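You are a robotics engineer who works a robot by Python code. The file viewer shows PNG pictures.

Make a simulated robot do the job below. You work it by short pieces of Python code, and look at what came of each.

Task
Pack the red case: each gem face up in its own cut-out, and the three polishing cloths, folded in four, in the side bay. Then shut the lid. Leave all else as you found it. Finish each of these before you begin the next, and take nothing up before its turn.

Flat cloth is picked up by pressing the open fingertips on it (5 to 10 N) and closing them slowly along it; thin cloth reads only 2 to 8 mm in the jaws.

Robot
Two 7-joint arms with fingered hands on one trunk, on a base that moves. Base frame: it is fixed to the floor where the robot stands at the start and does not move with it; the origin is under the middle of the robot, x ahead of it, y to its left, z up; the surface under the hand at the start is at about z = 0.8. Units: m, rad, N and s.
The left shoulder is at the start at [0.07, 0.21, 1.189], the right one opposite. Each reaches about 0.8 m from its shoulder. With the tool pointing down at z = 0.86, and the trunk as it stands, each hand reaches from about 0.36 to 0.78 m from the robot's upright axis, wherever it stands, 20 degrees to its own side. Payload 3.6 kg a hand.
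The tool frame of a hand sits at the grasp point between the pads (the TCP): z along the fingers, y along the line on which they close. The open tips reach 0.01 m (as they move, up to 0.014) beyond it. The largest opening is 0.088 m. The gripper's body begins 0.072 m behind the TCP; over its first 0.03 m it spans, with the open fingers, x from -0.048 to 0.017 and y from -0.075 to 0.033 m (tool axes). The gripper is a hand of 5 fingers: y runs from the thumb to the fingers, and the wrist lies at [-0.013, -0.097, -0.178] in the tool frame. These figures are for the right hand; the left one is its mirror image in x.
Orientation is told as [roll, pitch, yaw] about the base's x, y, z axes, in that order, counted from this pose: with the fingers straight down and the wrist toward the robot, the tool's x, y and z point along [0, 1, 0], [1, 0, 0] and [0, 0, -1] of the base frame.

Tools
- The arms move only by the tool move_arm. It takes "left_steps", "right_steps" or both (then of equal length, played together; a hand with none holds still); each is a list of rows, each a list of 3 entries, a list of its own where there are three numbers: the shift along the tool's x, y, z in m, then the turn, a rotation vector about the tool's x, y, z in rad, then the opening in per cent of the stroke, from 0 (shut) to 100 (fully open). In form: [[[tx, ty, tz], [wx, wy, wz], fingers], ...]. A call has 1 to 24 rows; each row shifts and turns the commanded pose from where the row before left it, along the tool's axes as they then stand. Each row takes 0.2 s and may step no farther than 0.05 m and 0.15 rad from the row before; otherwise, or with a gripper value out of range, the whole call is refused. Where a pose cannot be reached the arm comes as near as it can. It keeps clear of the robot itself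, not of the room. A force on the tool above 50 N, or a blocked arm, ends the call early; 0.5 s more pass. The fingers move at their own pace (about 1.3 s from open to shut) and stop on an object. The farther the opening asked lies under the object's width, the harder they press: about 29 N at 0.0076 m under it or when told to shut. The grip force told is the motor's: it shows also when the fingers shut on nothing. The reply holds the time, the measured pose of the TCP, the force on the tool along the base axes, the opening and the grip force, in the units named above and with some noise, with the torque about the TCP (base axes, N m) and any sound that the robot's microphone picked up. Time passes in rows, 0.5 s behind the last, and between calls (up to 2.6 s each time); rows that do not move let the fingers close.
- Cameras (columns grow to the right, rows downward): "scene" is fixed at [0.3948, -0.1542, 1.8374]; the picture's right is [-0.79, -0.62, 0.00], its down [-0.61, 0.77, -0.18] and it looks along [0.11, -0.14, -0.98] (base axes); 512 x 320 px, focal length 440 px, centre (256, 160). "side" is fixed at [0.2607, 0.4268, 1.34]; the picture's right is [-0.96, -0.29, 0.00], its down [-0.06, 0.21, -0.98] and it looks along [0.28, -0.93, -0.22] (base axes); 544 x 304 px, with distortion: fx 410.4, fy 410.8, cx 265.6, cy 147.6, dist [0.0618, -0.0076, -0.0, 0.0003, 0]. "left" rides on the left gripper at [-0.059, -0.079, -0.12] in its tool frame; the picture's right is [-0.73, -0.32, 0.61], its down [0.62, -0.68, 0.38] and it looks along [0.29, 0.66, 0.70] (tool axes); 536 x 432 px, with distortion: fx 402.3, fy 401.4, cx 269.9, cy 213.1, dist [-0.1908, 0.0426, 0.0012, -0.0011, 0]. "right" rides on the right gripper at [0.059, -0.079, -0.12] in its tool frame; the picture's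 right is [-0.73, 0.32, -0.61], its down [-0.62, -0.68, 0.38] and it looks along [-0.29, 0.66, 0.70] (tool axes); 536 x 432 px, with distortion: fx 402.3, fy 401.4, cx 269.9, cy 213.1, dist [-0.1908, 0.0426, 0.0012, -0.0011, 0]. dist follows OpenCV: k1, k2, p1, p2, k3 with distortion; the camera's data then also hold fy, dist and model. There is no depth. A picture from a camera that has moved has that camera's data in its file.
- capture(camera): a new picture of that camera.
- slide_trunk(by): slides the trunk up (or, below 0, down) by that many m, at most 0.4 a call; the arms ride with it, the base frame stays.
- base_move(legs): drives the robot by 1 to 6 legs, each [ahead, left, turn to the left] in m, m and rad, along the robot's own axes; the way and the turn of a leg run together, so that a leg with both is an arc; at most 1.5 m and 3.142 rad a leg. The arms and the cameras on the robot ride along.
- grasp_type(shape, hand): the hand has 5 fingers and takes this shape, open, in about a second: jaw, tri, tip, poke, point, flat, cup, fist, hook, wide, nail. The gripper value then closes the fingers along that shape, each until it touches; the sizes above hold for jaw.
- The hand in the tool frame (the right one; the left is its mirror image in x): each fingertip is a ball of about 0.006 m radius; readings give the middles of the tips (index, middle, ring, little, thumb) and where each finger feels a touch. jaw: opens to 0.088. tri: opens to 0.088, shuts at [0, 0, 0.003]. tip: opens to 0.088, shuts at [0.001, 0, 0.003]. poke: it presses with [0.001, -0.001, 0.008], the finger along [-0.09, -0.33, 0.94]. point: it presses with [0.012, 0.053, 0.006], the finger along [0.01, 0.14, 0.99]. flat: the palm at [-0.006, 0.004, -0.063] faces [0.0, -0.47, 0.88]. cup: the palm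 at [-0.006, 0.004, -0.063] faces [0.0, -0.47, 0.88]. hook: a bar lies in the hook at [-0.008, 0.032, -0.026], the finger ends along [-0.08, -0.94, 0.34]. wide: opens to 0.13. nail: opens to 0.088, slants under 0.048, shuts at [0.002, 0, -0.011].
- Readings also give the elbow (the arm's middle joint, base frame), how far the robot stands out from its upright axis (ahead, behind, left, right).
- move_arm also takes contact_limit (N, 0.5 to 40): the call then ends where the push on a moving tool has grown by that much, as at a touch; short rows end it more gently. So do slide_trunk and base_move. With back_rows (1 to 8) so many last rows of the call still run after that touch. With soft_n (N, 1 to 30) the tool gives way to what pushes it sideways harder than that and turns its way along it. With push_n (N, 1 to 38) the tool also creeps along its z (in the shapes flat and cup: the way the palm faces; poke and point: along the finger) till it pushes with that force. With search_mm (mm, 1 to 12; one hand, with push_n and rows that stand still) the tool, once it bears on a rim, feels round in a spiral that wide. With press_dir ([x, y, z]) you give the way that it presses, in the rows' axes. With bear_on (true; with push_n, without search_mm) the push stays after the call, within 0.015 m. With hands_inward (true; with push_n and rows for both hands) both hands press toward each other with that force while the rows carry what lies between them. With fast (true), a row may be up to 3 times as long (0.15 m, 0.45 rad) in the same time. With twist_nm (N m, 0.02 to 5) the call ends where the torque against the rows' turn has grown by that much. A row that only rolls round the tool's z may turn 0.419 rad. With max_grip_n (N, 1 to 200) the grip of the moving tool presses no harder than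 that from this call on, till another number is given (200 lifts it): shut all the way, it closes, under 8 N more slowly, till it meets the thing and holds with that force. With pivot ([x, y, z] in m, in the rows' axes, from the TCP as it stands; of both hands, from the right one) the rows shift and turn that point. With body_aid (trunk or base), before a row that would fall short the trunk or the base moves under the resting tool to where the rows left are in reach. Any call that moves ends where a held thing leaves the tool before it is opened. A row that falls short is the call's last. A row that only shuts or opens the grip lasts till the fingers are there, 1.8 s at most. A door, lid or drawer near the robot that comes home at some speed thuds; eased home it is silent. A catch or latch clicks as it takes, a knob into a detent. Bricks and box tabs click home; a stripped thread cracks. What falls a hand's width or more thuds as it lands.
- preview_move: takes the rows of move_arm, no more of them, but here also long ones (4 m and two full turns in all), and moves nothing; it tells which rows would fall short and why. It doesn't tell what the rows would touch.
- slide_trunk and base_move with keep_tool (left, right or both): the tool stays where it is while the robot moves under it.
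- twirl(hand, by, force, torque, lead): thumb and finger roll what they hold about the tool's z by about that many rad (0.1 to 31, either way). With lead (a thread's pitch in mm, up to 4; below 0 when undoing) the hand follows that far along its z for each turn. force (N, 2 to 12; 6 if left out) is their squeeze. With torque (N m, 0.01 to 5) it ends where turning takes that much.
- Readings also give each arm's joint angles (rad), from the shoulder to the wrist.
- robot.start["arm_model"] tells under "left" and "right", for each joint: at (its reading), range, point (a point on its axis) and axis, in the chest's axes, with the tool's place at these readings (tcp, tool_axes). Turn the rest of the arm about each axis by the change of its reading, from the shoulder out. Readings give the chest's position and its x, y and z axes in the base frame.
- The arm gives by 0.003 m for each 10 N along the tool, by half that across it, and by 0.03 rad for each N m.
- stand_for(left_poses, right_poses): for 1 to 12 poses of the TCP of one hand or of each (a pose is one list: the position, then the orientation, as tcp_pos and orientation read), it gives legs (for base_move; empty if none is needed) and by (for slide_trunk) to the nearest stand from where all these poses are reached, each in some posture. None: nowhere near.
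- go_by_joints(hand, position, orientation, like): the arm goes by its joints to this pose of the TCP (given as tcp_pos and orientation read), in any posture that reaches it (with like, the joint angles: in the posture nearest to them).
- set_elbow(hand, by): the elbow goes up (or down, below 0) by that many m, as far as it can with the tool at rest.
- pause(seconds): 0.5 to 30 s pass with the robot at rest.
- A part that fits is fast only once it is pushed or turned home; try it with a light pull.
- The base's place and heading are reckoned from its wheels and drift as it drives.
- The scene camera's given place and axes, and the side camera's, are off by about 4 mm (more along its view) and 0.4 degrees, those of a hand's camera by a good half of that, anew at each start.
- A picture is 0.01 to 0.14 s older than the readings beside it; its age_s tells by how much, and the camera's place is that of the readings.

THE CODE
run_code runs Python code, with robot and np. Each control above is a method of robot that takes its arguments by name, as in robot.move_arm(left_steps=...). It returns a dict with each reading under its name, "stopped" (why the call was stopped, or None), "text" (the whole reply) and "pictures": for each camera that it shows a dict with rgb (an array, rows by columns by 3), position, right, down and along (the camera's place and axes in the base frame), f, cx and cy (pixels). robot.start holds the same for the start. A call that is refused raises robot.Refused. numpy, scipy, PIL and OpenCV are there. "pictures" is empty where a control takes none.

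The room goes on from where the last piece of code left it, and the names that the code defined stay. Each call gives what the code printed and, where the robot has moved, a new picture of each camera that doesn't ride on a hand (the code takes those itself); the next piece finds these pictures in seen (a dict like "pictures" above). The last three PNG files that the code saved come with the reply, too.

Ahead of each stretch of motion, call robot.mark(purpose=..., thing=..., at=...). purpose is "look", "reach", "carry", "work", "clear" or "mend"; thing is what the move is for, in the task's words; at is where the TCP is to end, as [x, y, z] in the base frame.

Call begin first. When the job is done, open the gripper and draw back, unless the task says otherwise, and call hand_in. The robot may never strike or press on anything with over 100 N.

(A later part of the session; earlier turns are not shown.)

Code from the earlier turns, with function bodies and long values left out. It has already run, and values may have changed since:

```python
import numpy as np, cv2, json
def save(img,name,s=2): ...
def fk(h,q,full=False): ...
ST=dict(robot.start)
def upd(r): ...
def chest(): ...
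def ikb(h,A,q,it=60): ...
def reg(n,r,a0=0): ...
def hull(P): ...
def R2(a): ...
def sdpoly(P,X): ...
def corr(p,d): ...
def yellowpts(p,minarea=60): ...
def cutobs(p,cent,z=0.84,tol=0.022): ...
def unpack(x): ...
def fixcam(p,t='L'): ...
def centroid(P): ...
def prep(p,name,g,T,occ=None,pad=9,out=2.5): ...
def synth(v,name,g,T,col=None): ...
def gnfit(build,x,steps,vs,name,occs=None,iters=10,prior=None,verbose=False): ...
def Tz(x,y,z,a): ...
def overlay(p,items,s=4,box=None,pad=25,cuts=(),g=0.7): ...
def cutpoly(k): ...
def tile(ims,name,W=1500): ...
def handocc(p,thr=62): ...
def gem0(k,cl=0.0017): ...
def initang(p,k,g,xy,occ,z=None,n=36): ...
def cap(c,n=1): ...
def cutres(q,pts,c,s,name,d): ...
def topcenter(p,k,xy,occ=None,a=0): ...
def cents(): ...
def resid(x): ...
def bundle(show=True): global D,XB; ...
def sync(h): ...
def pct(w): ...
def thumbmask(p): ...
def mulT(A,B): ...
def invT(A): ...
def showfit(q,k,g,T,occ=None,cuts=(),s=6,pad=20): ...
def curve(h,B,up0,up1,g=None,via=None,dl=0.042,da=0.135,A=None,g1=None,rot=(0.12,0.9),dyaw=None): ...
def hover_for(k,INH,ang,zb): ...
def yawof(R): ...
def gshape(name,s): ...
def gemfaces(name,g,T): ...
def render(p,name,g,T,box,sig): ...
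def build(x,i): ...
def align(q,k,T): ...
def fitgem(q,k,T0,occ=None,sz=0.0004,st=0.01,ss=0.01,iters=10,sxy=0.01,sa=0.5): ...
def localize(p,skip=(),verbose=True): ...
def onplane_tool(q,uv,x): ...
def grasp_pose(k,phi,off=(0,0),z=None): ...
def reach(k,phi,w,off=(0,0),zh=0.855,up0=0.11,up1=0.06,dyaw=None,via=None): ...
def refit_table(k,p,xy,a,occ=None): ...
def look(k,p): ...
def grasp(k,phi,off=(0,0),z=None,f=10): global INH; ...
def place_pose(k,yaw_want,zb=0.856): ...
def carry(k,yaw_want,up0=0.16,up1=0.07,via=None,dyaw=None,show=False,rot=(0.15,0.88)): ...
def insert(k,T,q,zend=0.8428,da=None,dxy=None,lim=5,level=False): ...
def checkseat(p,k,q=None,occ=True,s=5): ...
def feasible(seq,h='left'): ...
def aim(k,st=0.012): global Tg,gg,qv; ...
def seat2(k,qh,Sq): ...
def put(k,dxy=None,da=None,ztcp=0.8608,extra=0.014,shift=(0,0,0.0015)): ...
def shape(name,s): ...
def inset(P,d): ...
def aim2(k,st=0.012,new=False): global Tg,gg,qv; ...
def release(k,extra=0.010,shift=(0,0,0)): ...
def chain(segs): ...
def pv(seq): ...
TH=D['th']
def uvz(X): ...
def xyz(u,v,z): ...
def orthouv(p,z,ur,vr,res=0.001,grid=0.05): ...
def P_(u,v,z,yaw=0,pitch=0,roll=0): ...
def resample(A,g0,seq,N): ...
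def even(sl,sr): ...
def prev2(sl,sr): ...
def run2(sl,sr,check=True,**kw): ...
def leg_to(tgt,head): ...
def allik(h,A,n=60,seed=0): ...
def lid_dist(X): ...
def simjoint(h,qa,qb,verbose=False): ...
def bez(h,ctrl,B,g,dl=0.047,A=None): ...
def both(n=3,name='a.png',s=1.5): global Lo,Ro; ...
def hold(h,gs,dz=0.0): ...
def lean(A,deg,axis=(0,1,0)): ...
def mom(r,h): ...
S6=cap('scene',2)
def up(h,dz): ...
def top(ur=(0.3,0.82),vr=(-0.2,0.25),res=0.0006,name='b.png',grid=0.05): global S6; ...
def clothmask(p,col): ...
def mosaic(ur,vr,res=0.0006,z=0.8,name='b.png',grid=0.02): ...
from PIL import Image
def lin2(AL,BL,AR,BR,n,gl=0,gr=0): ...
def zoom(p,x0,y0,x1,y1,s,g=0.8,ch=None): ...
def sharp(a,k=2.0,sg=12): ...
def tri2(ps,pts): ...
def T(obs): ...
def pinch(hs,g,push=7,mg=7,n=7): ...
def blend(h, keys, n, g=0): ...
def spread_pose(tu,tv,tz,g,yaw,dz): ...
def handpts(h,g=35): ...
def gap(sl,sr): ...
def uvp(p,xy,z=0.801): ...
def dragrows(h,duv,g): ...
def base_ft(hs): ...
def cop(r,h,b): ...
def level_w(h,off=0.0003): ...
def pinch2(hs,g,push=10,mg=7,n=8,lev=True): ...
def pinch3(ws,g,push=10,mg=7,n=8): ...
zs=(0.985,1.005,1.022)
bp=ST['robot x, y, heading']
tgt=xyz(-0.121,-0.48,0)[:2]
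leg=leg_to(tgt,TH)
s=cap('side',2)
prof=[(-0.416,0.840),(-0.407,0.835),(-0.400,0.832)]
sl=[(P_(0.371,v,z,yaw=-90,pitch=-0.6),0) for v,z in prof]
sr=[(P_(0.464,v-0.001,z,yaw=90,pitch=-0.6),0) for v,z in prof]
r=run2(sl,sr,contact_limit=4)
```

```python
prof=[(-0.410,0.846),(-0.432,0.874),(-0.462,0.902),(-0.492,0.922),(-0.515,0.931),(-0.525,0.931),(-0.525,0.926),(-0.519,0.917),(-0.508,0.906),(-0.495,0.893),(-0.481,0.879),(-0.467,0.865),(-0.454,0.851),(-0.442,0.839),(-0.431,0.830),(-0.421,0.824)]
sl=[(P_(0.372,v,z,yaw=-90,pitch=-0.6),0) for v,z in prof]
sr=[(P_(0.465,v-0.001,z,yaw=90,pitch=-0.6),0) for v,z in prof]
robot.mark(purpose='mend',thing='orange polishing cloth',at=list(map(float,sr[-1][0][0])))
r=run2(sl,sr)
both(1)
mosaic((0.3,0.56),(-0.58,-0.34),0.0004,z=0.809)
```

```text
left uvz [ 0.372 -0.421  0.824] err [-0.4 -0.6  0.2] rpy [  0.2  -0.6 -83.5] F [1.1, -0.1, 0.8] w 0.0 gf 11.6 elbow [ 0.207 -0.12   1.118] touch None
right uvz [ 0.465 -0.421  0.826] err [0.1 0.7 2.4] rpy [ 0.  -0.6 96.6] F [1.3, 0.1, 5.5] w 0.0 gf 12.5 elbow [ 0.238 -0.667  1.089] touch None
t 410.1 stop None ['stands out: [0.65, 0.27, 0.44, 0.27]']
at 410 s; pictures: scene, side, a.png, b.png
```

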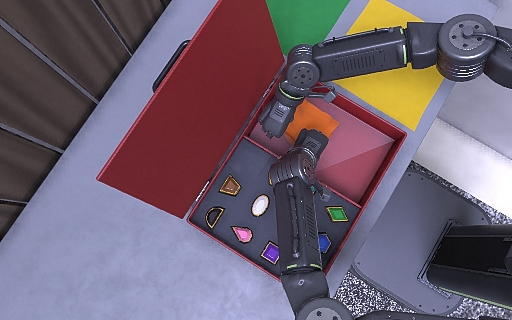

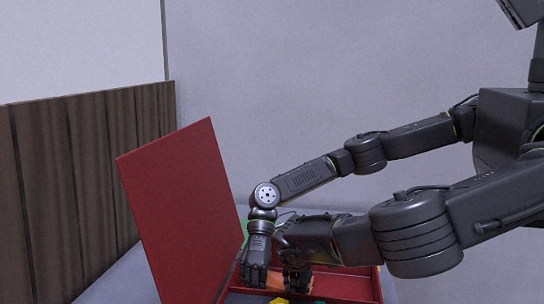

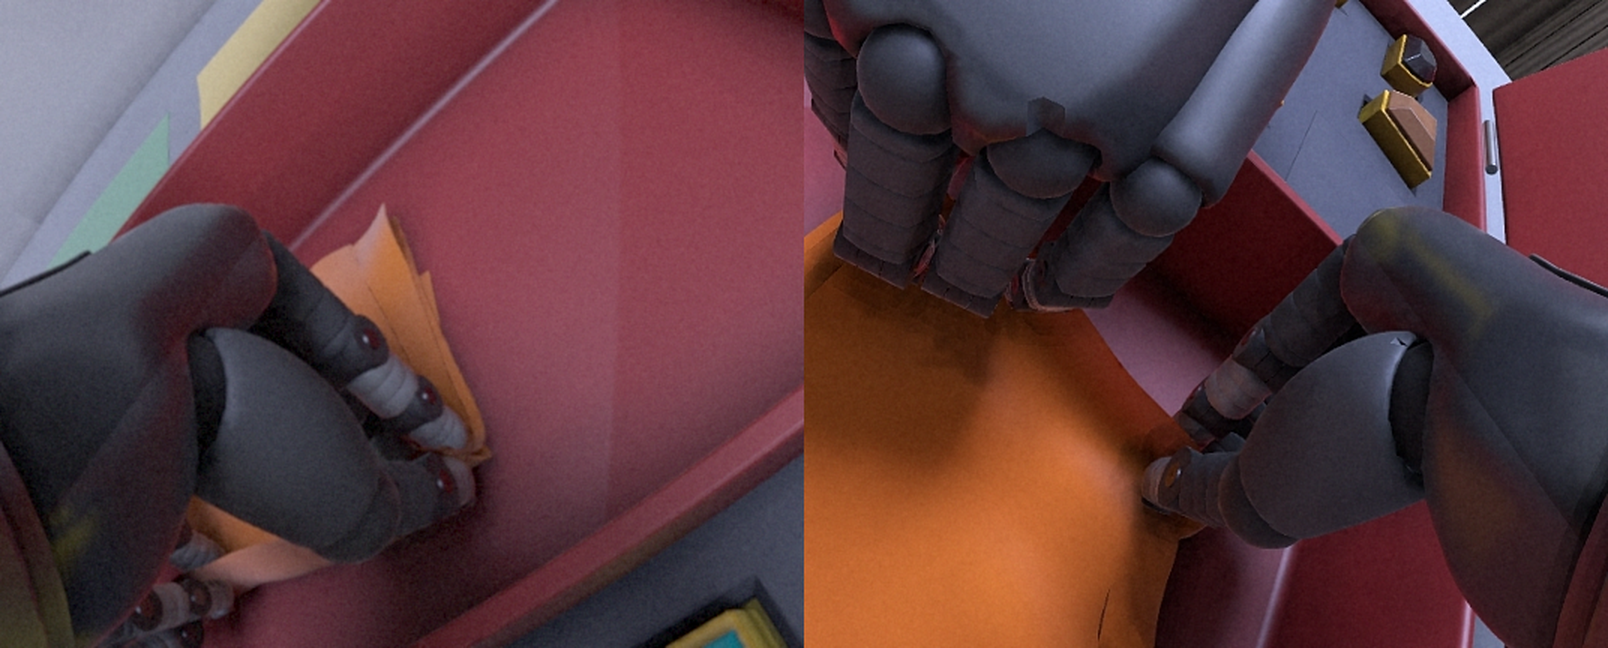

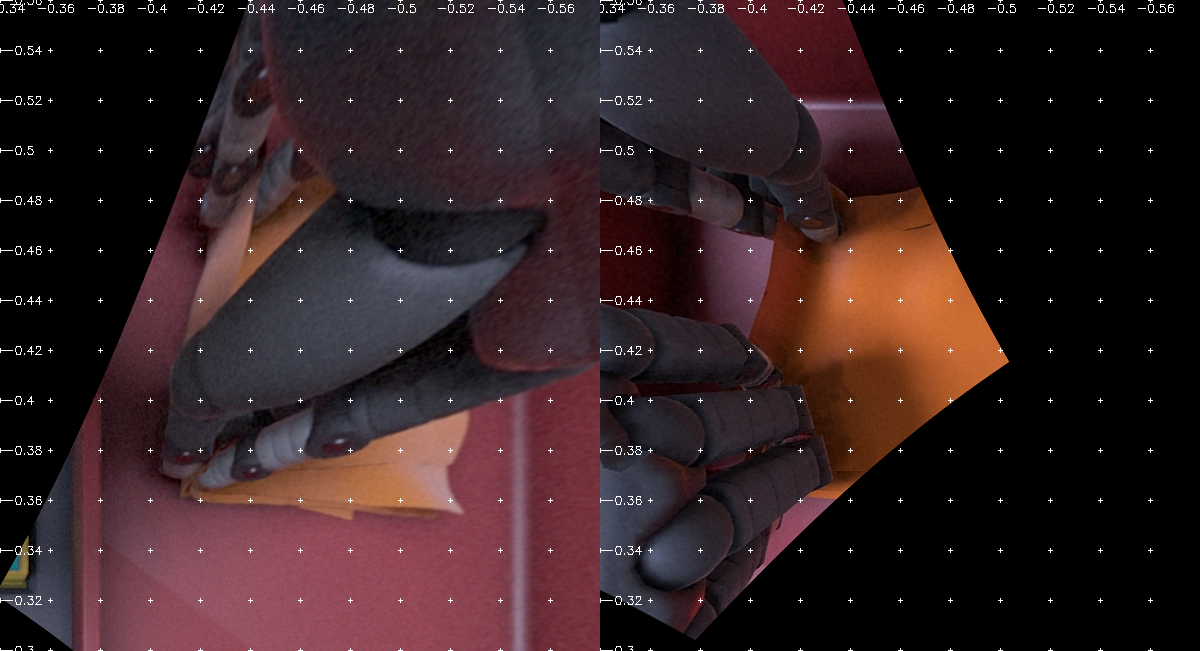

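```python
prof=[(-0.421,0.827,18),(-0.420,0.828,18),(-0.414,0.831,18),(-0.408,0.836,18),(-0.406,0.845,18),(-0.408,0.865,22),(-0.412,0.895,30),(-0.416,0.925,40)]
sl=[(P_(0.372,v,z,yaw=-90,pitch=-0.6),g) for v,z,g in prof]
sr=[(P_(0.465,v-0.001,z,yaw=90,pitch=-0.6),g) for v,z,g in prof]
robot.mark(purpose='clear',thing='orange polishing cloth',at=list(map(float,sr[-1][0][0])))
r=run2(sl,sr)
both(1)
top((0.18,0.8),(-0.92,-0.3),0.0007)
```

```text
left uvz [ 0.372 -0.416  0.925] err [-0.3 -0.2 -0.1] rpy [  0.2  -0.6 -83.4] F [-0.1, 0.2, -0.8] w 0.0328 gf 0.0 elbow [ 0.203 -0.098  1.175] touch None
right uvz [ 0.465 -0.417  0.925] err [-0.1  0.3  0.5] rpy [ 0.1 -0.6 96.6] F [0.4, 0.3, 0.4] w 0.0349 gf 0.1 elbow [ 0.254 -0.7    1.15 ] touch None
t 412.5 stop None ['stands out: [0.65, 0.27, 0.46, 0.29]']
at 412 s; pictures: scene, side, a.png, b.png
```

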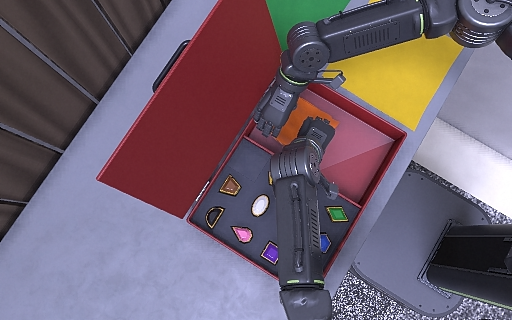

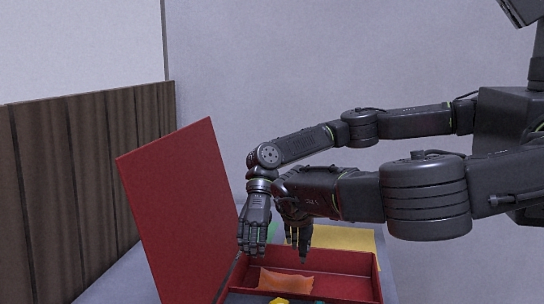

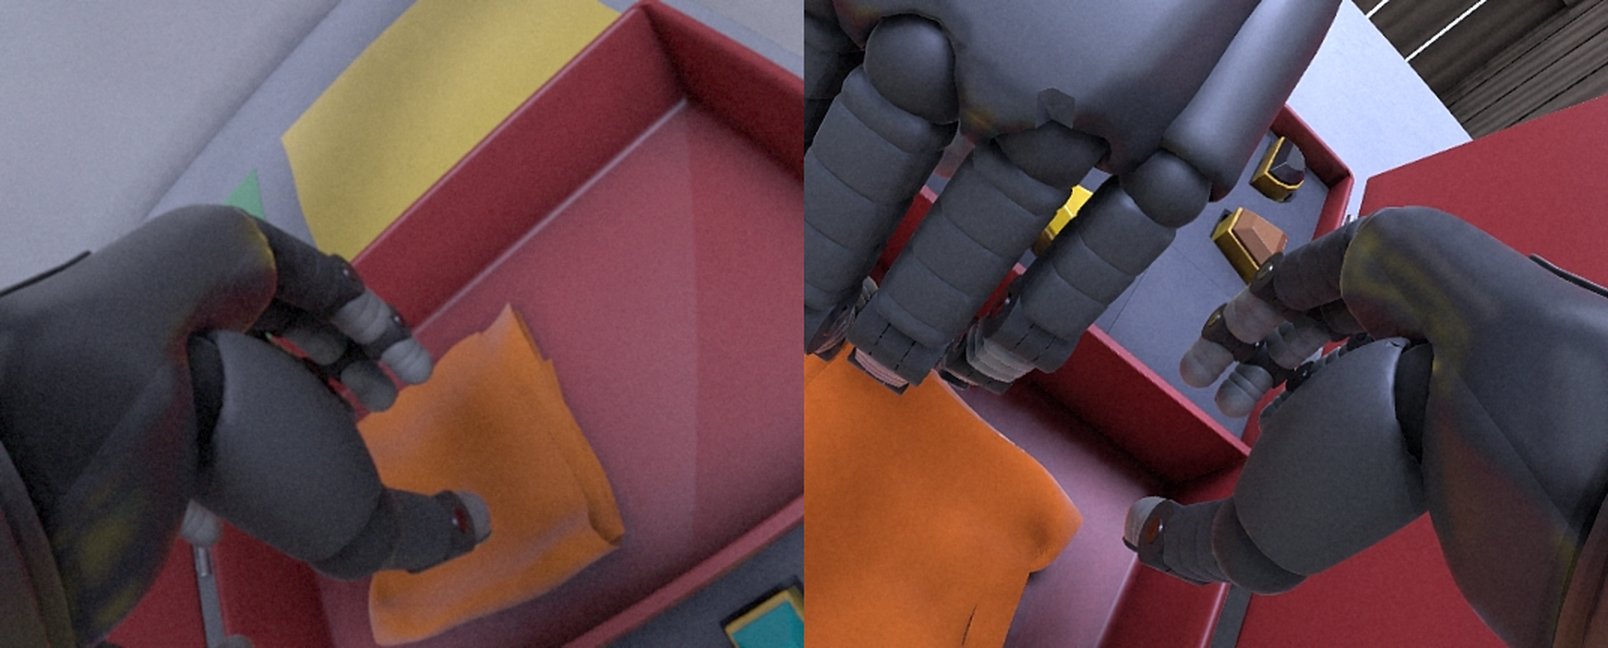

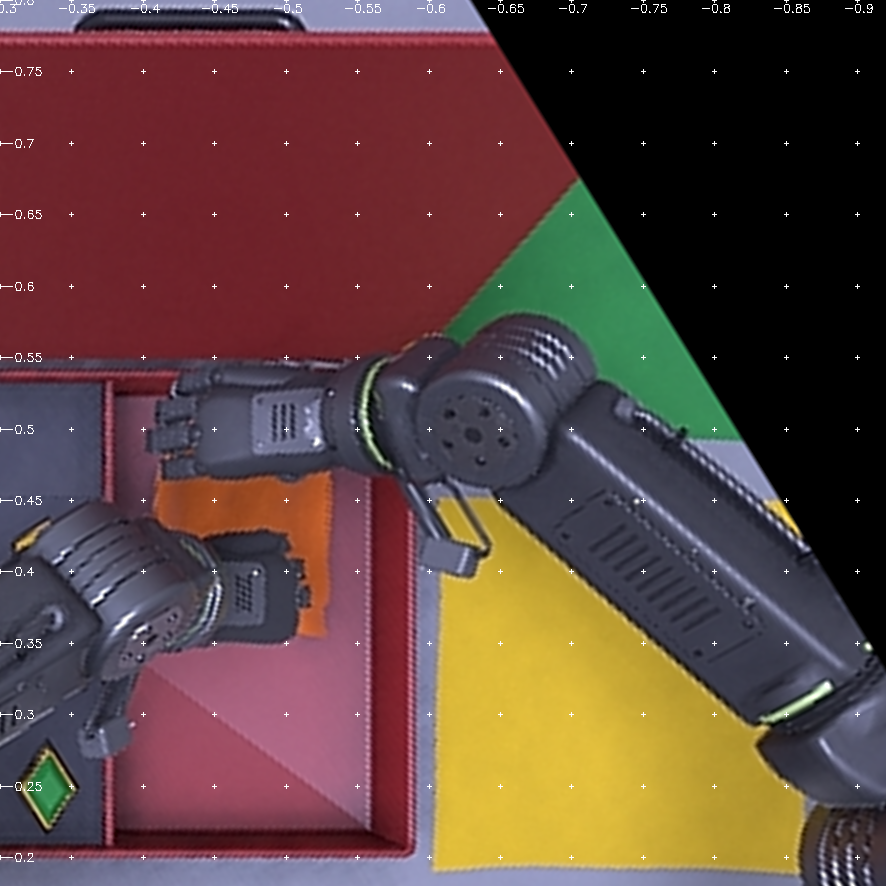

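```python
c0,Rc0=chest(); bp=np.array(ST['robot x, y, heading'])
def Rz3(a): return np.array([[np.cos(a),-np.sin(a),0],[np.sin(a),np.cos(a),0],[0,0,1]])
def family(h,A,base,q0=None):
    # base=(u,v,heading deg rel. table); returns rows of q, elbow uvz, margin
    pb=np.array(xyz(base[0],base[1],0)); Rb=Rz3(TH+np.radians(base[2])); c=pb+np.array([0,0,1.192])
    p=Rb.T@(A[0]-c); R=Rb.T@A[1]
    # express in the present chest frame so that ikb can be used
    A2=(c0+Rc0@p,Rc0@R)
    out=[]; rs=np.random.RandomState(1)
    rng=np.array(robot.start['arm_model'][h]['range'])
    for q1 in np.linspace(0.6,2.1,7):
        for q7 in (1.4,-0.5):
            q=np.array([q1,0.55,-0.75-(q1-0.6)*1.15,1.7,1.1,-0.9,q7])
            q,ok=ikb(h,A2,q)
            if ok and -0.5<q[4]<2.8 and q[5]<0.1:
                e=fk(h,q,full=True)[2][3]
                out.append(np.r_[q,uvz(c+Rb@e),np.minimum(q-rng[:,0],rng[:,1]-q).min()])
    return np.array(out)
def rot_uv(cu,cv,du,dv,deg):
    a=np.radians(deg); return cu+du*np.cos(a)-dv*np.sin(a), cv+du*np.sin(a)+dv*np.cos(a)
def report(base,poses):
    print('base',base)
    for name,h,A in poses:
        o=family(h,A,base)
        if len(o)==0: print('  ',name,h,'NONE'); continue
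        print('  ',name,h,'n',len(o),'best margin %.2f'%o[:,10].max(),'elbow v %.3f..%.3f'%(o[:,8].min(),o[:,8].max()),'u %.2f'%o[:,7].mean(),'z %.2f..%.2f'%(o[:,9].min(),o[:,9].max()),'q4 %.2f'%o[0,3])
def plan(phi,cu=0.335,cv=-0.735):
    P=[('pinch1','left',P_(0.321,-0.620,0.81)),('pinch1','right',P_(0.321,-0.840,0.81))]
    for nm,du,z in (('hang',-0.10,0.95),('laid',0.075,0.82)):
        P+=[(nm,'left',P_(*rot_uv(cu,cv,du,0.11,phi),z,yaw=phi)),(nm,'right',P_(*rot_uv(cu,cv,du,-0.11,phi),z,yaw=phi))]
    for z in (0.81,1.0):
        P+=[('pinch2','left',P_(*rot_uv(cu,cv,-0.05,0,phi),z,yaw=phi-90)),('pinch2','right',P_(*rot_uv(cu,cv,0.045,0,phi),z,yaw=phi+90))]
    return P
for base,phi in (((-0.12,-0.48,0),0),((-0.14,-0.50,-15),-15),((-0.13,-0.44,-25),-25),((-0.16,-0.46,-25),-15)):
    report(base,plan(phi))
```

```text
base (-0.12, -0.48, 0)
   pinch1 left n 12 best margin 0.16 elbow v -0.372..-0.334 u 0.24 z 1.09..1.16 q4 1.48
   pinch1 right n 14 best margin 0.54 elbow v -0.987..-0.957 u 0.01 z 1.04..1.19 q4 1.97
   hang left n 13 best margin 0.05 elbow v -0.377..-0.375 u 0.22 z 1.27..1.28 q4 1.89
   hang right n 14 best margin 0.07 elbow v -0.991..-0.960 u -0.11 z 1.07..1.31 q4 2.44
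   laid left n 14 best margin 0.21 elbow v -0.393..-0.342 u 0.21 z 0.97..1.16 q4 1.13
   laid right n 14 best margin 0.80 elbow v -0.964..-0.924 u 0.07 z 1.01..1.20 q4 1.67
   pinch2 left n 13 best margin 0.17 elbow v -0.388..-0.367 u 0.20 z 0.99..1.12 q4 1.05
   pinch2 right n 14 best margin 0.52 elbow v -0.917..-0.894 u 0.13 z 1.02..1.15 q4 1.32
   pinch2 left n 14 best margin 0.23 elbow v -0.376..-0.350 u 0.24 z 1.08..1.25 q4 1.32
   pinch2 right n 14 best margin 0.33 elbow v -0.944..-0.935 u 0.12 z 1.15..1.25 q4 1.56
base (-0.14, -0.5, -15)
   pinch1 left n 12 best margin 0.20 elbow v -0.394..-0.355 u 0.28 z 1.13..1.18 q4 1.74
   pinch1 right n 14 best margin 0.72 elbow v -0.990..-0.920 u -0.01 z 0.97..1.20 q4 1.76
   hang left n 14 best margin 0.21 elbow v -0.347..-0.321 u 0.28 z 1.25..1.30 q4 2.19
   hang right n 14 best margin 0.08 elbow v -1.023..-1.005 u -0.07 z 1.12..1.27 q4 2.43
   laid left n 14 best margin 0.47 elbow v -0.390..-0.338 u 0.25 z 0.95..1.18 q4 1.32
   laid right n 14 best margin 0.62 elbow v -0.966..-0.888 u 0.03 z 0.96..1.20 q4 1.54
   pinch2 left n 12 best margin 0.60 elbow v -0.373..-0.354 u 0.25 z 0.98..1.12 q4 1.31
   pinch2 right n 13 best margin 0.54 elbow v -0.904..-0.877 u 0.09 z 1.02..1.12 q4 1.05
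   pinch2 left n 14 best margin 0.64 elbow v -0.366..-0.341 u 0.28 z 1.07..1.25 q4 1.55
   pinch2 right n 14 best margin 0.41 elbow v -0.939..-0.927 u 0.09 z 1.12..1.23 q4 1.32
base (-0.13, -0.44, -25)
   pinch1 left n 12 best margin 0.15 elbow v -0.402..-0.376 u 0.31 z 1.15..1.18 q4 1.71
   pinch1 right n 14 best margin 0.77 elbow v -0.929..-0.860 u -0.03 z 0.97..1.20 q4 1.53
   hang left n 14 best margin 0.29 elbow v -0.326..-0.291 u 0.32 z 1.22..1.30 q4 2.18
   hang right n 14 best margin 0.18 elbow v -0.962..-0.934 u -0.10 z 1.14..1.29 q4 2.34
   laid left n 14 best margin 0.54 elbow v -0.390..-0.337 u 0.29 z 0.96..1.18 q4 1.25
   laid right n 14 best margin 0.61 elbow v -0.910..-0.827 u -0.00 z 0.97..1.19 q4 1.40
   pinch2 left n 12 best margin 0.64 elbow v -0.369..-0.350 u 0.28 z 0.99..1.11 q4 1.26
   pinch2 right n 13 best margin 0.48 elbow v -0.840..-0.816 u 0.07 z 1.04..1.10 q4 0.80
   pinch2 left n 14 best margin 0.66 elbow v -0.359..-0.339 u 0.32 z 1.08..1.24 q4 1.50
   pinch2 right n 14 best margin 0.36 elbow v -0.882..-0.872 u 0.06 z 1.13..1.22 q4 1.13
base (-0.16, -0.46, -25)
   pinch1 left n 12 best margin 0.21 elbow v -0.399..-0.360 u 0.29 z 1.13..1.18 q4 1.71
   pinch1 right n 14 best margin 0.76 elbow v -0.932..-0.864 u -0.03 z 0.97..1.19 q4 1.43
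   hang left n 14 best margin 0.20 elbow v -0.351..-0.328 u 0.29 z 1.25..1.30 q4 2.17
   hang right n 14 best margin 0.34 elbow v -0.978..-0.948 u -0.11 z 1.08..1.29 q4 2.17
   laid left n 14 best margin 0.46 elbow v -0.391..-0.335 u 0.26 z 0.96..1.18 q4 1.31
   laid right n 14 best margin 0.73 elbow v -0.897..-0.833 u 0.01 z 0.99..1.18 q4 1.15
   pinch2 left n 12 best margin 0.70 elbow v -0.373..-0.352 u 0.26 z 0.99..1.12 q4 1.29
   pinch2 right NONE
   pinch2 left n 14 best margin 0.68 elbow v -0.365..-0.340 u 0.29 z 1.07..1.26 q4 1.53
   pinch2 right n 14 best margin 0.16 elbow v -0.846..-0.842 u 0.07 z 1.17..1.21 q4 0.77
at 412 s; pictures: none, as the robot has not moved
```

```python
import inspect,time
top((0.1,0.95),(-1.05,0.42),0.0014,'b.png',0.1)
save(S6['rgb'],'a.png',2)
Sd=cap('side',2); save(Sd['rgb'],'c.png',2)
print({k:ST[k] for k in ['robot x, y, heading','stands out','chest position','trunk travel left (down, up)','left_joint angles','right_joint angles','left_elbow','right_elbow']})
print(uvz(ST['left_elbow']),uvz(ST['right_elbow']))
```

```text
{'robot x, y, heading': [-0.0638, -0.4927, 0.109], 'stands out': [0.65, 0.27, 0.46, 0.29], 'chest position': [-0.0644, -0.4915, 1.1945], 'trunk travel left (down, up)': [-0.724, 0.216], 'left_joint angles': [1.529, 0.691, -1.801, 1.672, 1.984, -0.803, -0.82], 'right_joint angles': [1.443, 0.119, -1.667, 0.904, 2.082, -0.979, -0.99], 'left_elbow': [0.213, -0.075, 1.175], 'right_elbow': [0.33, -0.667, 1.15]}
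[ 0.203 -0.098  1.175] [ 0.254 -0.7    1.15 ]
at 412 s; pictures: b.png, a.png, c.png
```

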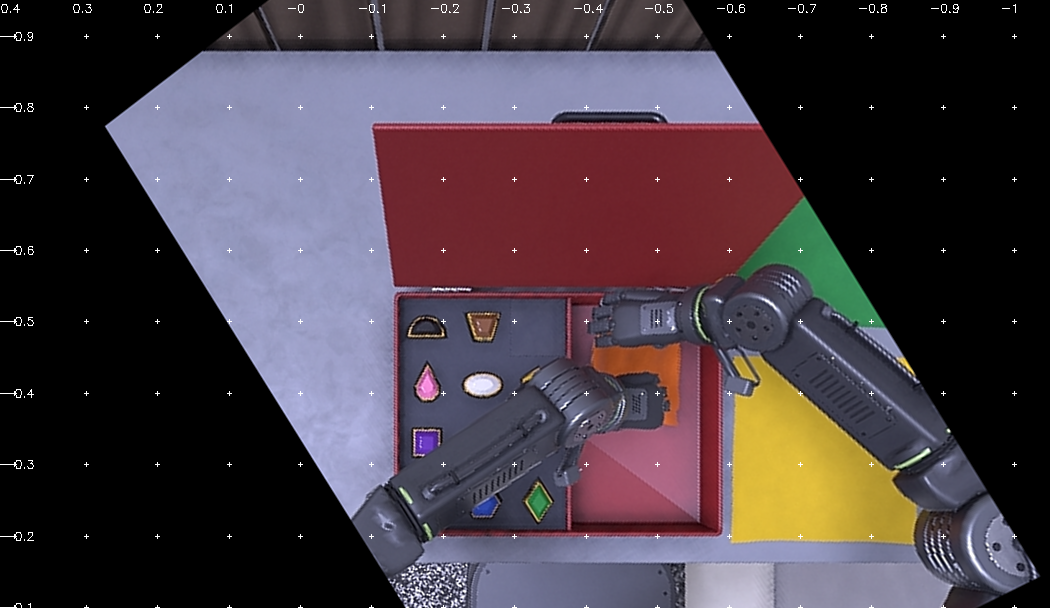

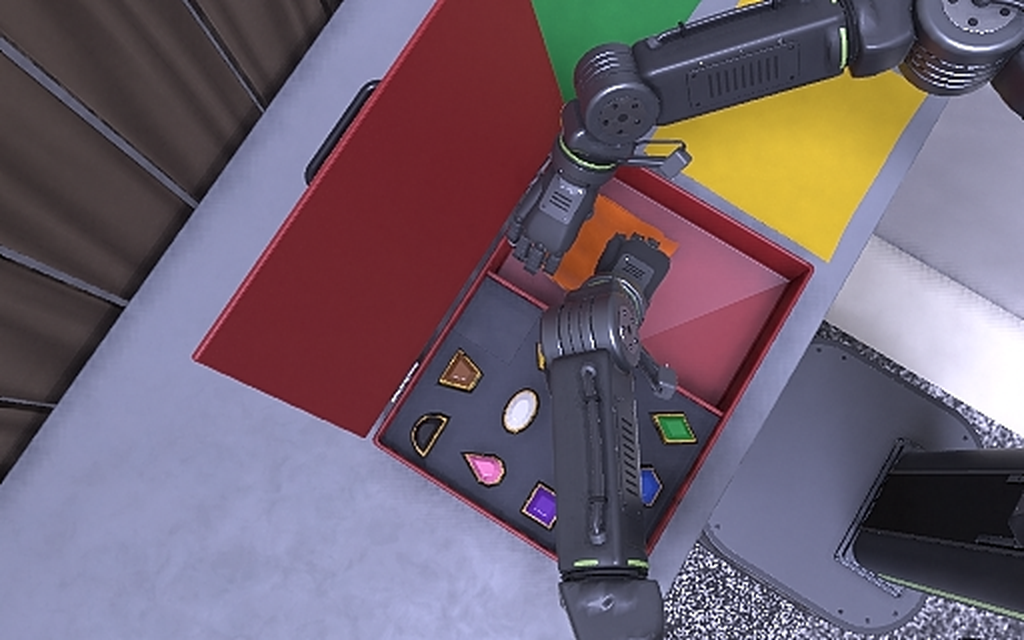

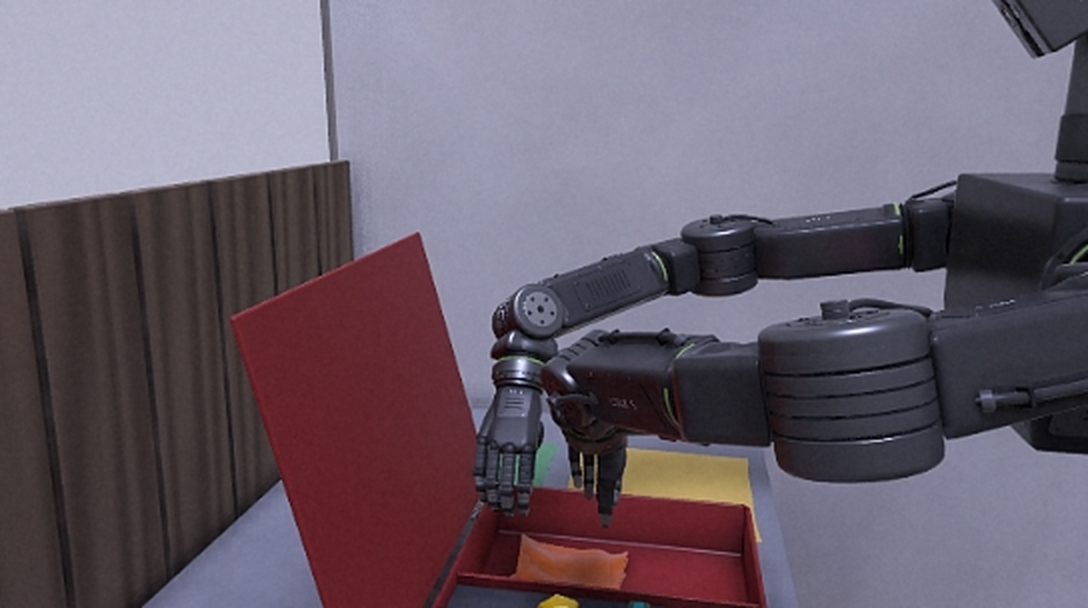

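```python
def plan2(phi,cu,cv=-0.735):
    P=[('pinch1','left',P_(0.321,-0.618,0.81)),('pinch1','right',P_(0.321,-0.841,0.81))]
    for nm,du,z in (('hang',-0.10,0.95),('laid',0.075,0.82)):
        P+=[(nm,'left',P_(*rot_uv(cu,cv,du,0.11,phi),z,yaw=phi)),(nm,'right',P_(*rot_uv(cu,cv,du,-0.11,phi),z,yaw=phi))]
    for z in (0.81,1.0):
        P+=[('pinch2','left',P_(*rot_uv(cu,cv,-0.05,0,phi),z,yaw=phi-90)),('pinch2','right',P_(*rot_uv(cu,cv,0.045,0,phi),z,yaw=phi+90))]
    return P
BAY=[('bayh','left',P_(0.245,-0.525,1.0,yaw=-90)),('bayh','right',P_(0.339,-0.525,1.0,yaw=90)),('bayl','left',P_(0.245,-0.41,0.826,yaw=-90)),('bayl','right',P_(0.339,-0.41,0.826,yaw=90))]
t=time.time()
for base,phi,cu in [((-0.13,-0.40,-20),0,0.385),((-0.13,-0.40,-20),-12,0.375),((-0.15,-0.42,-25),-15,0.37),((-0.12,-0.36,-25),-15,0.37)]:
    print('phi',phi,'cu',cu); report(base,plan2(phi,cu)+BAY)
print(time.time()-t)
```

```text
phi 0 cu 0.385
base (-0.13, -0.4, -20)
   pinch1 left n 12 best margin 0.19 elbow v -0.380..-0.352 u 0.28 z 1.12..1.17 q4 1.47
   pinch1 right n 14 best margin 0.86 elbow v -0.902..-0.844 u -0.03 z 0.99..1.20 q4 1.51
   hang left n 13 best margin 0.07 elbow v -0.372..-0.368 u 0.27 z 1.27..1.28 q4 1.73
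   hang right n 14 best margin 0.61 elbow v -0.925..-0.886 u -0.09 z 1.04..1.27 q4 1.85
   laid left n 14 best margin 0.34 elbow v -0.379..-0.346 u 0.25 z 0.99..1.15 q4 0.94
   laid right n 14 best margin 0.61 elbow v -0.803..-0.776 u 0.09 z 1.05..1.12 q4 0.64
   pinch2 left n 13 best margin 0.30 elbow v -0.387..-0.374 u 0.24 z 1.02..1.11 q4 0.82
   pinch2 right NONE
   pinch2 left n 14 best margin 0.42 elbow v -0.376..-0.351 u 0.28 z 1.09..1.23 q4 1.14
   pinch2 right NONE
   bayh left n 14 best margin 0.31 elbow v -0.226..-0.139 u 0.29 z 1.06..1.39 q4 2.20
   bayh right n 14 best margin 0.44 elbow v -0.796..-0.783 u 0.12 z 1.12..1.24 q4 1.44
   bayl left n 14 best margin 0.32 elbow v -0.106..-0.030 u 0.24 z 1.00..1.21 q4 2.20
   bayl right n 12 best margin 0.42 elbow v -0.695..-0.669 u 0.13 z 1.01..1.11 q4 1.14
phi -12 cu 0.375
base (-0.13, -0.4, -20)
   pinch1 left n 12 best margin 0.19 elbow v -0.380..-0.352 u 0.28 z 1.12..1.17 q4 1.47
   pinch1 right n 14 best margin 0.86 elbow v -0.902..-0.844 u -0.03 z 0.99..1.20 q4 1.51
   hang left n 14 best margin 0.21 elbow v -0.338..-0.318 u 0.29 z 1.24..1.29 q4 1.85
   hang right n 14 best margin 0.45 elbow v -0.927..-0.885 u -0.11 z 1.03..1.27 q4 2.06
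   laid left n 14 best margin 0.38 elbow v -0.381..-0.352 u 0.25 z 1.01..1.14 q4 0.85
   laid right n 14 best margin 0.82 elbow v -0.845..-0.798 u 0.06 z 1.01..1.17 q4 1.00
   pinch2 left n 13 best margin 0.31 elbow v -0.380..-0.372 u 0.24 z 1.03..1.10 q4 0.79
   pinch2 right NONE
   pinch2 left n 14 best margin 0.43 elbow v -0.371..-0.348 u 0.28 z 1.09..1.22 q4 1.12
   pinch2 right NONE
   bayh left n 14 best margin 0.31 elbow v -0.226..-0.139 u 0.29 z 1.06..1.39 q4 2.20
   bayh right n 14 best margin 0.44 elbow v -0.796..-0.783 u 0.12 z 1.12..1.24 q4 1.44
   bayl left n 14 best margin 0.32 elbow v -0.106..-0.030 u 0.24 z 1.00..1.21 q4 2.20
   bayl right n 12 best margin 0.42 elbow v -0.695..-0.669 u 0.13 z 1.01..1.11 q4 1.14
phi -15 cu 0.37
base (-0.15, -0.42, -25)
   pinch1 left n 12 best margin 0.20 elbow v -0.390..-0.357 u 0.29 z 1.13..1.18 q4 1.59
   pinch1 right n 14 best margin 0.82 elbow v -0.902..-0.840 u -0.04 z 0.98..1.20 q4 1.39
   hang left n 14 best margin 0.26 elbow v -0.336..-0.308 u 0.30 z 1.23..1.30 q4 1.98
   hang right n 14 best margin 0.50 elbow v -0.939..-0.907 u -0.10 z 1.05..1.29 q4 2.02
   laid left n 14 best margin 0.53 elbow v -0.388..-0.349 u 0.26 z 0.99..1.16 q4 1.00
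   laid right n 14 best margin 0.77 elbow v -0.836..-0.792 u 0.04 z 1.02..1.15 q4 0.85
   pinch2 left n 13 best margin 0.53 elbow v -0.377..-0.366 u 0.26 z 1.01..1.10 q4 0.98
   pinch2 right NONE
   pinch2 left n 14 best margin 0.61 elbow v -0.370..-0.346 u 0.29 z 1.08..1.23 q4 1.26
   pinch2 right NONE
   bayh left n 14 best margin 0.25 elbow v -0.197..-0.137 u 0.28 z 1.06..1.36 q4 2.26
   bayh right n 14 best margin 0.35 elbow v -0.773..-0.763 u 0.10 z 1.13..1.22 q4 1.19
   bayl left n 14 best margin 0.30 elbow v -0.093..-0.038 u 0.22 z 1.04..1.20 q4 2.21
   bayl right n 12 best margin 0.14 elbow v -0.656..-0.637 u 0.11 z 1.04..1.10 q4 0.78
phi -15 cu 0.37
base (-0.12, -0.36, -25)
   pinch1 left n 12 best margin 0.17 elbow v -0.379..-0.356 u 0.29 z 1.13..1.16 q4 1.41
   pinch1 right n 14 best margin 0.87 elbow v -0.858..-0.803 u -0.04 z 1.00..1.20 q4 1.35
   hang left n 14 best margin 0.21 elbow v -0.332..-0.314 u 0.31 z 1.24..1.29 q4 1.82
   hang right n 14 best margin 0.52 elbow v -0.886..-0.841 u -0.12 z 1.03..1.27 q4 1.99
   laid left n 14 best margin 0.38 elbow v -0.375..-0.349 u 0.27 z 1.01..1.14 q4 0.80
   laid right n 14 best margin 0.81 elbow v -0.802..-0.761 u 0.05 z 1.02..1.15 q4 0.85
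   pinch2 left n 13 best margin 0.30 elbow v -0.376..-0.368 u 0.25 z 1.03..1.09 q4 0.72
   pinch2 right NONE
   pinch2 left n 14 best margin 0.44 elbow v -0.364..-0.344 u 0.30 z 1.09..1.22 q4 1.07
   pinch2 right NONE
   bayh left n 14 best margin 0.31 elbow v -0.206..-0.146 u 0.32 z 1.06..1.37 q4 2.20
   bayh right n 14 best margin 0.37 elbow v -0.767..-0.759 u 0.10 z 1.13..1.23 q4 1.37
   bayl left n 14 best margin 0.28 elbow v -0.114..-0.023 u 0.28 z 0.99..1.21 q4 2.23
   bayl right n 12 best margin 0.41 elbow v -0.676..-0.648 u 0.12 z 1.01..1.11 q4 1.13
7.122495651245117
at 412 s; pictures: none, as the robot has not moved
```

```python
def fam1(h,A,base):
    pb=np.array(xyz(base[0],base[1],0)); Rb=Rz3(TH+np.radians(base[2])); c=pb+np.array([0,0,1.192])
    p=Rb.T@(A[0]-c); R=Rb.T@A[1]; A2=(c0+Rc0@p,Rc0@R); out=[]
    rng=np.array(robot.start['arm_model'][h]['range'])
    for q1 in (0.8,1.4,1.9):
        q=np.array([q1,0.55,-0.75-(q1-0.6)*1.15,1.7,1.1,-0.9,0.5])
        q,ok=ikb(h,A2,q)
        if ok and -0.5<q[4]<2.8 and q[5]<0.1:
            e=fk(h,q,full=True)[2][3]
            out.append(np.r_[q,uvz(c+Rb@e),np.minimum(q-rng[:,0],rng[:,1]-q).min()])
    return np.array(out)
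def score(base,poses):
    ev=0; mg=9; q4=9
    for nm,h,A in poses:
        o=fam1(h,A,base)
        if len(o)==0: return None
        mg=min(mg,o[:,10].max()); q4=min(q4,o[0,3])
        if h=='right': ev=min(ev,o[:,8].min())
    return ev,mg,q4
rs=np.random.RandomState(0); res=[]; t=time.time()
while time.time()-t<50:
    base=(rs.uniform(-0.14,-0.07),rs.uniform(-0.46,-0.33),rs.uniform(-30,0)); phi=rs.choice([0,-10,-20]); cu=rs.uniform(0.33,0.385)
    P=plan2(phi,cu); P=[P[7],P[3],P[2],P[0],P[6],P[1],P[5],P[4]]+BAY
    s=score(base,P)
    if s: res.append((*base,phi,cu,*s))
res=np.array(res); print(len(res))
ok=res[(res[:,5]>-0.935)&(res[:,6]>0.08)&(res[:,7]>0.45)]
print(np.round(ok[np.argsort(-ok[:,5])],3))
```

```text
119
[]
at 412 s; pictures: none, as the robot has not moved
```

```python
np.set_printoptions(suppress=True,linewidth=160)
print(np.round(res[np.argsort(-res[:,5])][:40],3))
```

```text
[[ -0.077  -0.34  -19.013 -10.      0.369  -0.865   0.043   0.373]
 [ -0.106  -0.344 -19.257 -20.      0.333  -0.867   0.045   0.59 ]
 [ -0.084  -0.351 -17.542 -20.      0.359  -0.874   0.047   0.553]
 [ -0.074  -0.353 -20.479 -20.      0.352  -0.875   0.045   0.816]
 [ -0.079  -0.352 -23.585 -10.      0.353  -0.876   0.039   0.438]
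 [ -0.076  -0.354 -25.218 -20.      0.365  -0.879   0.038   0.461]
 [ -0.093  -0.358 -21.548 -20.      0.34   -0.882   0.045   0.783]
 [ -0.071  -0.362 -29.879 -20.      0.35   -0.884   0.054   0.548]
 [ -0.071  -0.361 -19.064 -10.      0.365  -0.885   0.035   0.708]
 [ -0.074  -0.364 -15.286 -10.      0.344  -0.885   0.064   0.85 ]
 [ -0.097  -0.362 -18.648   0.      0.334  -0.887   0.03    0.636]
 [ -0.072  -0.374 -21.206 -10.      0.333  -0.893   0.037   0.96 ]
 [ -0.076  -0.373 -20.278 -20.      0.336  -0.893   0.039   1.027]
 [ -0.084  -0.368 -20.432   0.      0.339  -0.893   0.032   0.685]
 [ -0.109  -0.37  -18.65  -10.      0.351  -0.897   0.052   0.456]
 [ -0.088  -0.372 -21.693 -20.      0.369  -0.899   0.036   0.597]
 [ -0.129  -0.374 -16.792 -20.      0.35   -0.902   0.046   0.43 ]
 [ -0.078  -0.377 -17.1   -20.      0.372  -0.903   0.063   0.758]
 [ -0.075  -0.38  -13.931 -20.      0.371  -0.903   0.067   0.683]
 [ -0.087  -0.381 -20.249 -20.      0.354  -0.907   0.043   0.864]
 [ -0.087  -0.381 -15.131 -20.      0.373  -0.908   0.069   0.634]
 [ -0.084  -0.384 -12.921 -10.      0.383  -0.909   0.052   0.623]
 [ -0.077  -0.385 -12.062   0.      0.38   -0.909   0.04    0.75 ]
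 [ -0.077  -0.387 -26.226 -20.      0.338  -0.911   0.049   0.91 ]
 [ -0.139  -0.383 -16.934 -20.      0.35   -0.911   0.062   0.466]
 [ -0.084  -0.389 -15.8     0.      0.345  -0.911   0.031   0.898]
 [ -0.121  -0.385 -24.153 -20.      0.337  -0.912   0.043   0.527]
 [ -0.072  -0.388 -23.628 -20.      0.34   -0.912   0.045   1.009]
 [ -0.085  -0.388 -14.03  -10.      0.384  -0.915   0.057   0.712]
 [ -0.134  -0.388 -12.466   0.      0.342  -0.915   0.037   0.504]
 [ -0.085  -0.391 -12.959 -10.      0.376  -0.916   0.059   0.75 ]
 [ -0.078  -0.389 -21.519 -10.      0.365  -0.916   0.041   0.677]
 [ -0.093  -0.392 -28.136 -20.      0.347  -0.916   0.044   0.597]
 [ -0.081  -0.394 -26.169 -10.      0.343  -0.918   0.049   0.71 ]
 [ -0.096  -0.4   -10.61  -20.      0.338  -0.918   0.036   0.807]
 [ -0.118  -0.393 -17.521 -10.      0.351  -0.921   0.068   0.564]
 [ -0.083  -0.394 -19.981 -20.      0.381  -0.921   0.047   0.726]
 [ -0.091  -0.396 -26.049 -20.      0.349  -0.922   0.043   0.737]
 [ -0.077  -0.402 -11.608 -10.      0.368  -0.923   0.048   0.88 ]
 [ -0.107  -0.398 -14.748 -10.      0.353  -0.924   0.052   0.813]]
at 412 s; pictures: none, as the robot has not moved
```

```python
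for base,phi,cu in [((-0.09,-0.39,-14),-10,0.375),((-0.085,-0.39,-12),0,0.38),((-0.10,-0.40,-15),-12,0.365)]:
    print('phi',phi,'cu',cu); report(base,plan2(phi,cu)+BAY)
print(np.round(np.array(robot.start['arm_model']['left']['range']),2).tolist())
```

```text
phi -10 cu 0.375
base (-0.09, -0.39, -14)
   pinch1 left n 11 best margin 0.13 elbow v -0.374..-0.356 u 0.29 z 1.13..1.16 q4 1.42
   pinch1 right n 14 best margin 0.80 elbow v -0.909..-0.865 u -0.02 z 1.02..1.20 q4 1.72
   hang left n 14 best margin 0.14 elbow v -0.344..-0.333 u 0.30 z 1.25..1.28 q4 1.78
   hang right n 14 best margin 0.31 elbow v -0.916..-0.906 u -0.11 z 1.12..1.19 q4 2.21
   laid left n 14 best margin 0.23 elbow v -0.372..-0.345 u 0.26 z 1.00..1.14 q4 0.85
   laid right n 14 best margin 0.82 elbow v -0.875..-0.822 u 0.07 z 1.00..1.20 q4 1.31
   pinch2 left n 13 best margin 0.14 elbow v -0.376..-0.368 u 0.25 z 1.03..1.10 q4 0.75
   pinch2 right n 14 best margin 0.30 elbow v -0.805..-0.791 u 0.14 z 1.05..1.11 q4 0.76
   pinch2 left n 14 best margin 0.25 elbow v -0.367..-0.345 u 0.29 z 1.09..1.22 q4 1.09
   pinch2 right n 14 best margin 0.17 elbow v -0.847..-0.841 u 0.12 z 1.18..1.23 q4 1.10
   bayh left n 14 best margin 0.31 elbow v -0.214..-0.145 u 0.31 z 1.06..1.38 q4 2.20
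   bayh right n 14 best margin 0.55 elbow v -0.827..-0.810 u 0.14 z 1.10..1.25 q4 1.76
   bayl left n 14 best margin 0.28 elbow v -0.115..-0.024 u 0.26 z 0.97..1.21 q4 2.23
   bayl right n 12 best margin 0.66 elbow v -0.735..-0.703 u 0.17 z 0.98..1.13 q4 1.51
phi 0 cu 0.38
base (-0.085, -0.39, -12)
   pinch1 left n 11 best margin 0.08 elbow v -0.372..-0.353 u 0.28 z 1.12..1.16 q4 1.39
   pinch1 right n 14 best margin 0.76 elbow v -0.911..-0.873 u -0.02 z 1.03..1.20 q4 1.76
   hang left n 13 best margin 0.05 elbow v -0.372..-0.371 u 0.27 z 1.27..1.27 q4 1.65
   hang right n 14 best margin 0.44 elbow v -0.915..-0.915 u -0.10 z 1.18..1.19 q4 2.08
   laid left n 14 best margin 0.19 elbow v -0.370..-0.341 u 0.26 z 1.00..1.14 q4 0.89
   laid right n 14 best margin 0.88 elbow v -0.867..-0.823 u 0.09 z 1.01..1.19 q4 1.22
   pinch2 left n 13 best margin 0.08 elbow v -0.384..-0.371 u 0.24 z 1.03..1.10 q4 0.74
   pinch2 right n 14 best margin 0.18 elbow v -0.791..-0.788 u 0.17 z 1.07..1.11 q4 0.69
   pinch2 left n 14 best margin 0.19 elbow v -0.372..-0.349 u 0.29 z 1.09..1.23 q4 1.09
   pinch2 right n 14 best margin 0.06 elbow v -0.835..-0.830 u 0.15 z 1.22..1.23 q4 1.05
   bayh left n 14 best margin 0.33 elbow v -0.216..-0.145 u 0.31 z 1.06..1.38 q4 2.19
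   bayh right n 14 best margin 0.57 elbow v -0.833..-0.815 u 0.15 z 1.10..1.26 q4 1.82
   bayl left n 14 best margin 0.29 elbow v -0.115..-0.024 u 0.26 z 0.97..1.21 q4 2.22
   bayl right n 12 best margin 0.69 elbow v -0.741..-0.710 u 0.18 z 0.98..1.14 q4 1.57
phi -12 cu 0.365
base (-0.1, -0.4, -15)
   pinch1 left n 11 best margin 0.15 elbow v -0.377..-0.356 u 0.29 z 1.13..1.16 q4 1.46
   pinch1 right n 14 best margin 0.81 elbow v -0.916..-0.867 u -0.03 z 1.01..1.20 q4 1.70
   hang left n 14 best margin 0.16 elbow v -0.342..-0.329 u 0.30 z 1.25..1.28 q4 1.85
   hang right n 14 best margin 0.26 elbow v -0.927..-0.908 u -0.12 z 1.09..1.21 q4 2.25
   laid left n 14 best margin 0.30 elbow v -0.373..-0.342 u 0.26 z 1.00..1.15 q4 0.92
   laid right n 14 best margin 0.79 elbow v -0.884..-0.828 u 0.05 z 0.99..1.20 q4 1.34
   pinch2 left n 13 best margin 0.22 elbow v -0.374..-0.363 u 0.25 z 1.02..1.10 q4 0.86
   pinch2 right n 14 best margin 0.34 elbow v -0.816..-0.797 u 0.13 z 1.04..1.11 q4 0.80
   pinch2 left n 14 best margin 0.32 elbow v -0.367..-0.344 u 0.29 z 1.09..1.23 q4 1.16
   pinch2 right n 14 best margin 0.21 elbow v -0.857..-0.851 u 0.11 z 1.17..1.23 q4 1.13
   bayh left n 14 best margin 0.30 elbow v -0.218..-0.143 u 0.31 z 1.06..1.38 q4 2.22
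   bayh right n 14 best margin 0.54 elbow v -0.825..-0.808 u 0.14 z 1.10..1.25 q4 1.70
   bayl left n 14 best margin 0.29 elbow v -0.114..-0.026 u 0.25 z 0.98..1.21 q4 2.23
   bayl right n 12 best margin 0.61 elbow v -0.730..-0.699 u 0.17 z 0.99..1.13 q4 1.43
[[-1.15, 2.97], [-0.4, 2.57], [-2.57, 2.57], [0.03, 2.51], [-2.86, 2.86], [-1.41, 1.41], [-3.0, 3.0]]
at 412 s; pictures: none, as the robot has not moved
```

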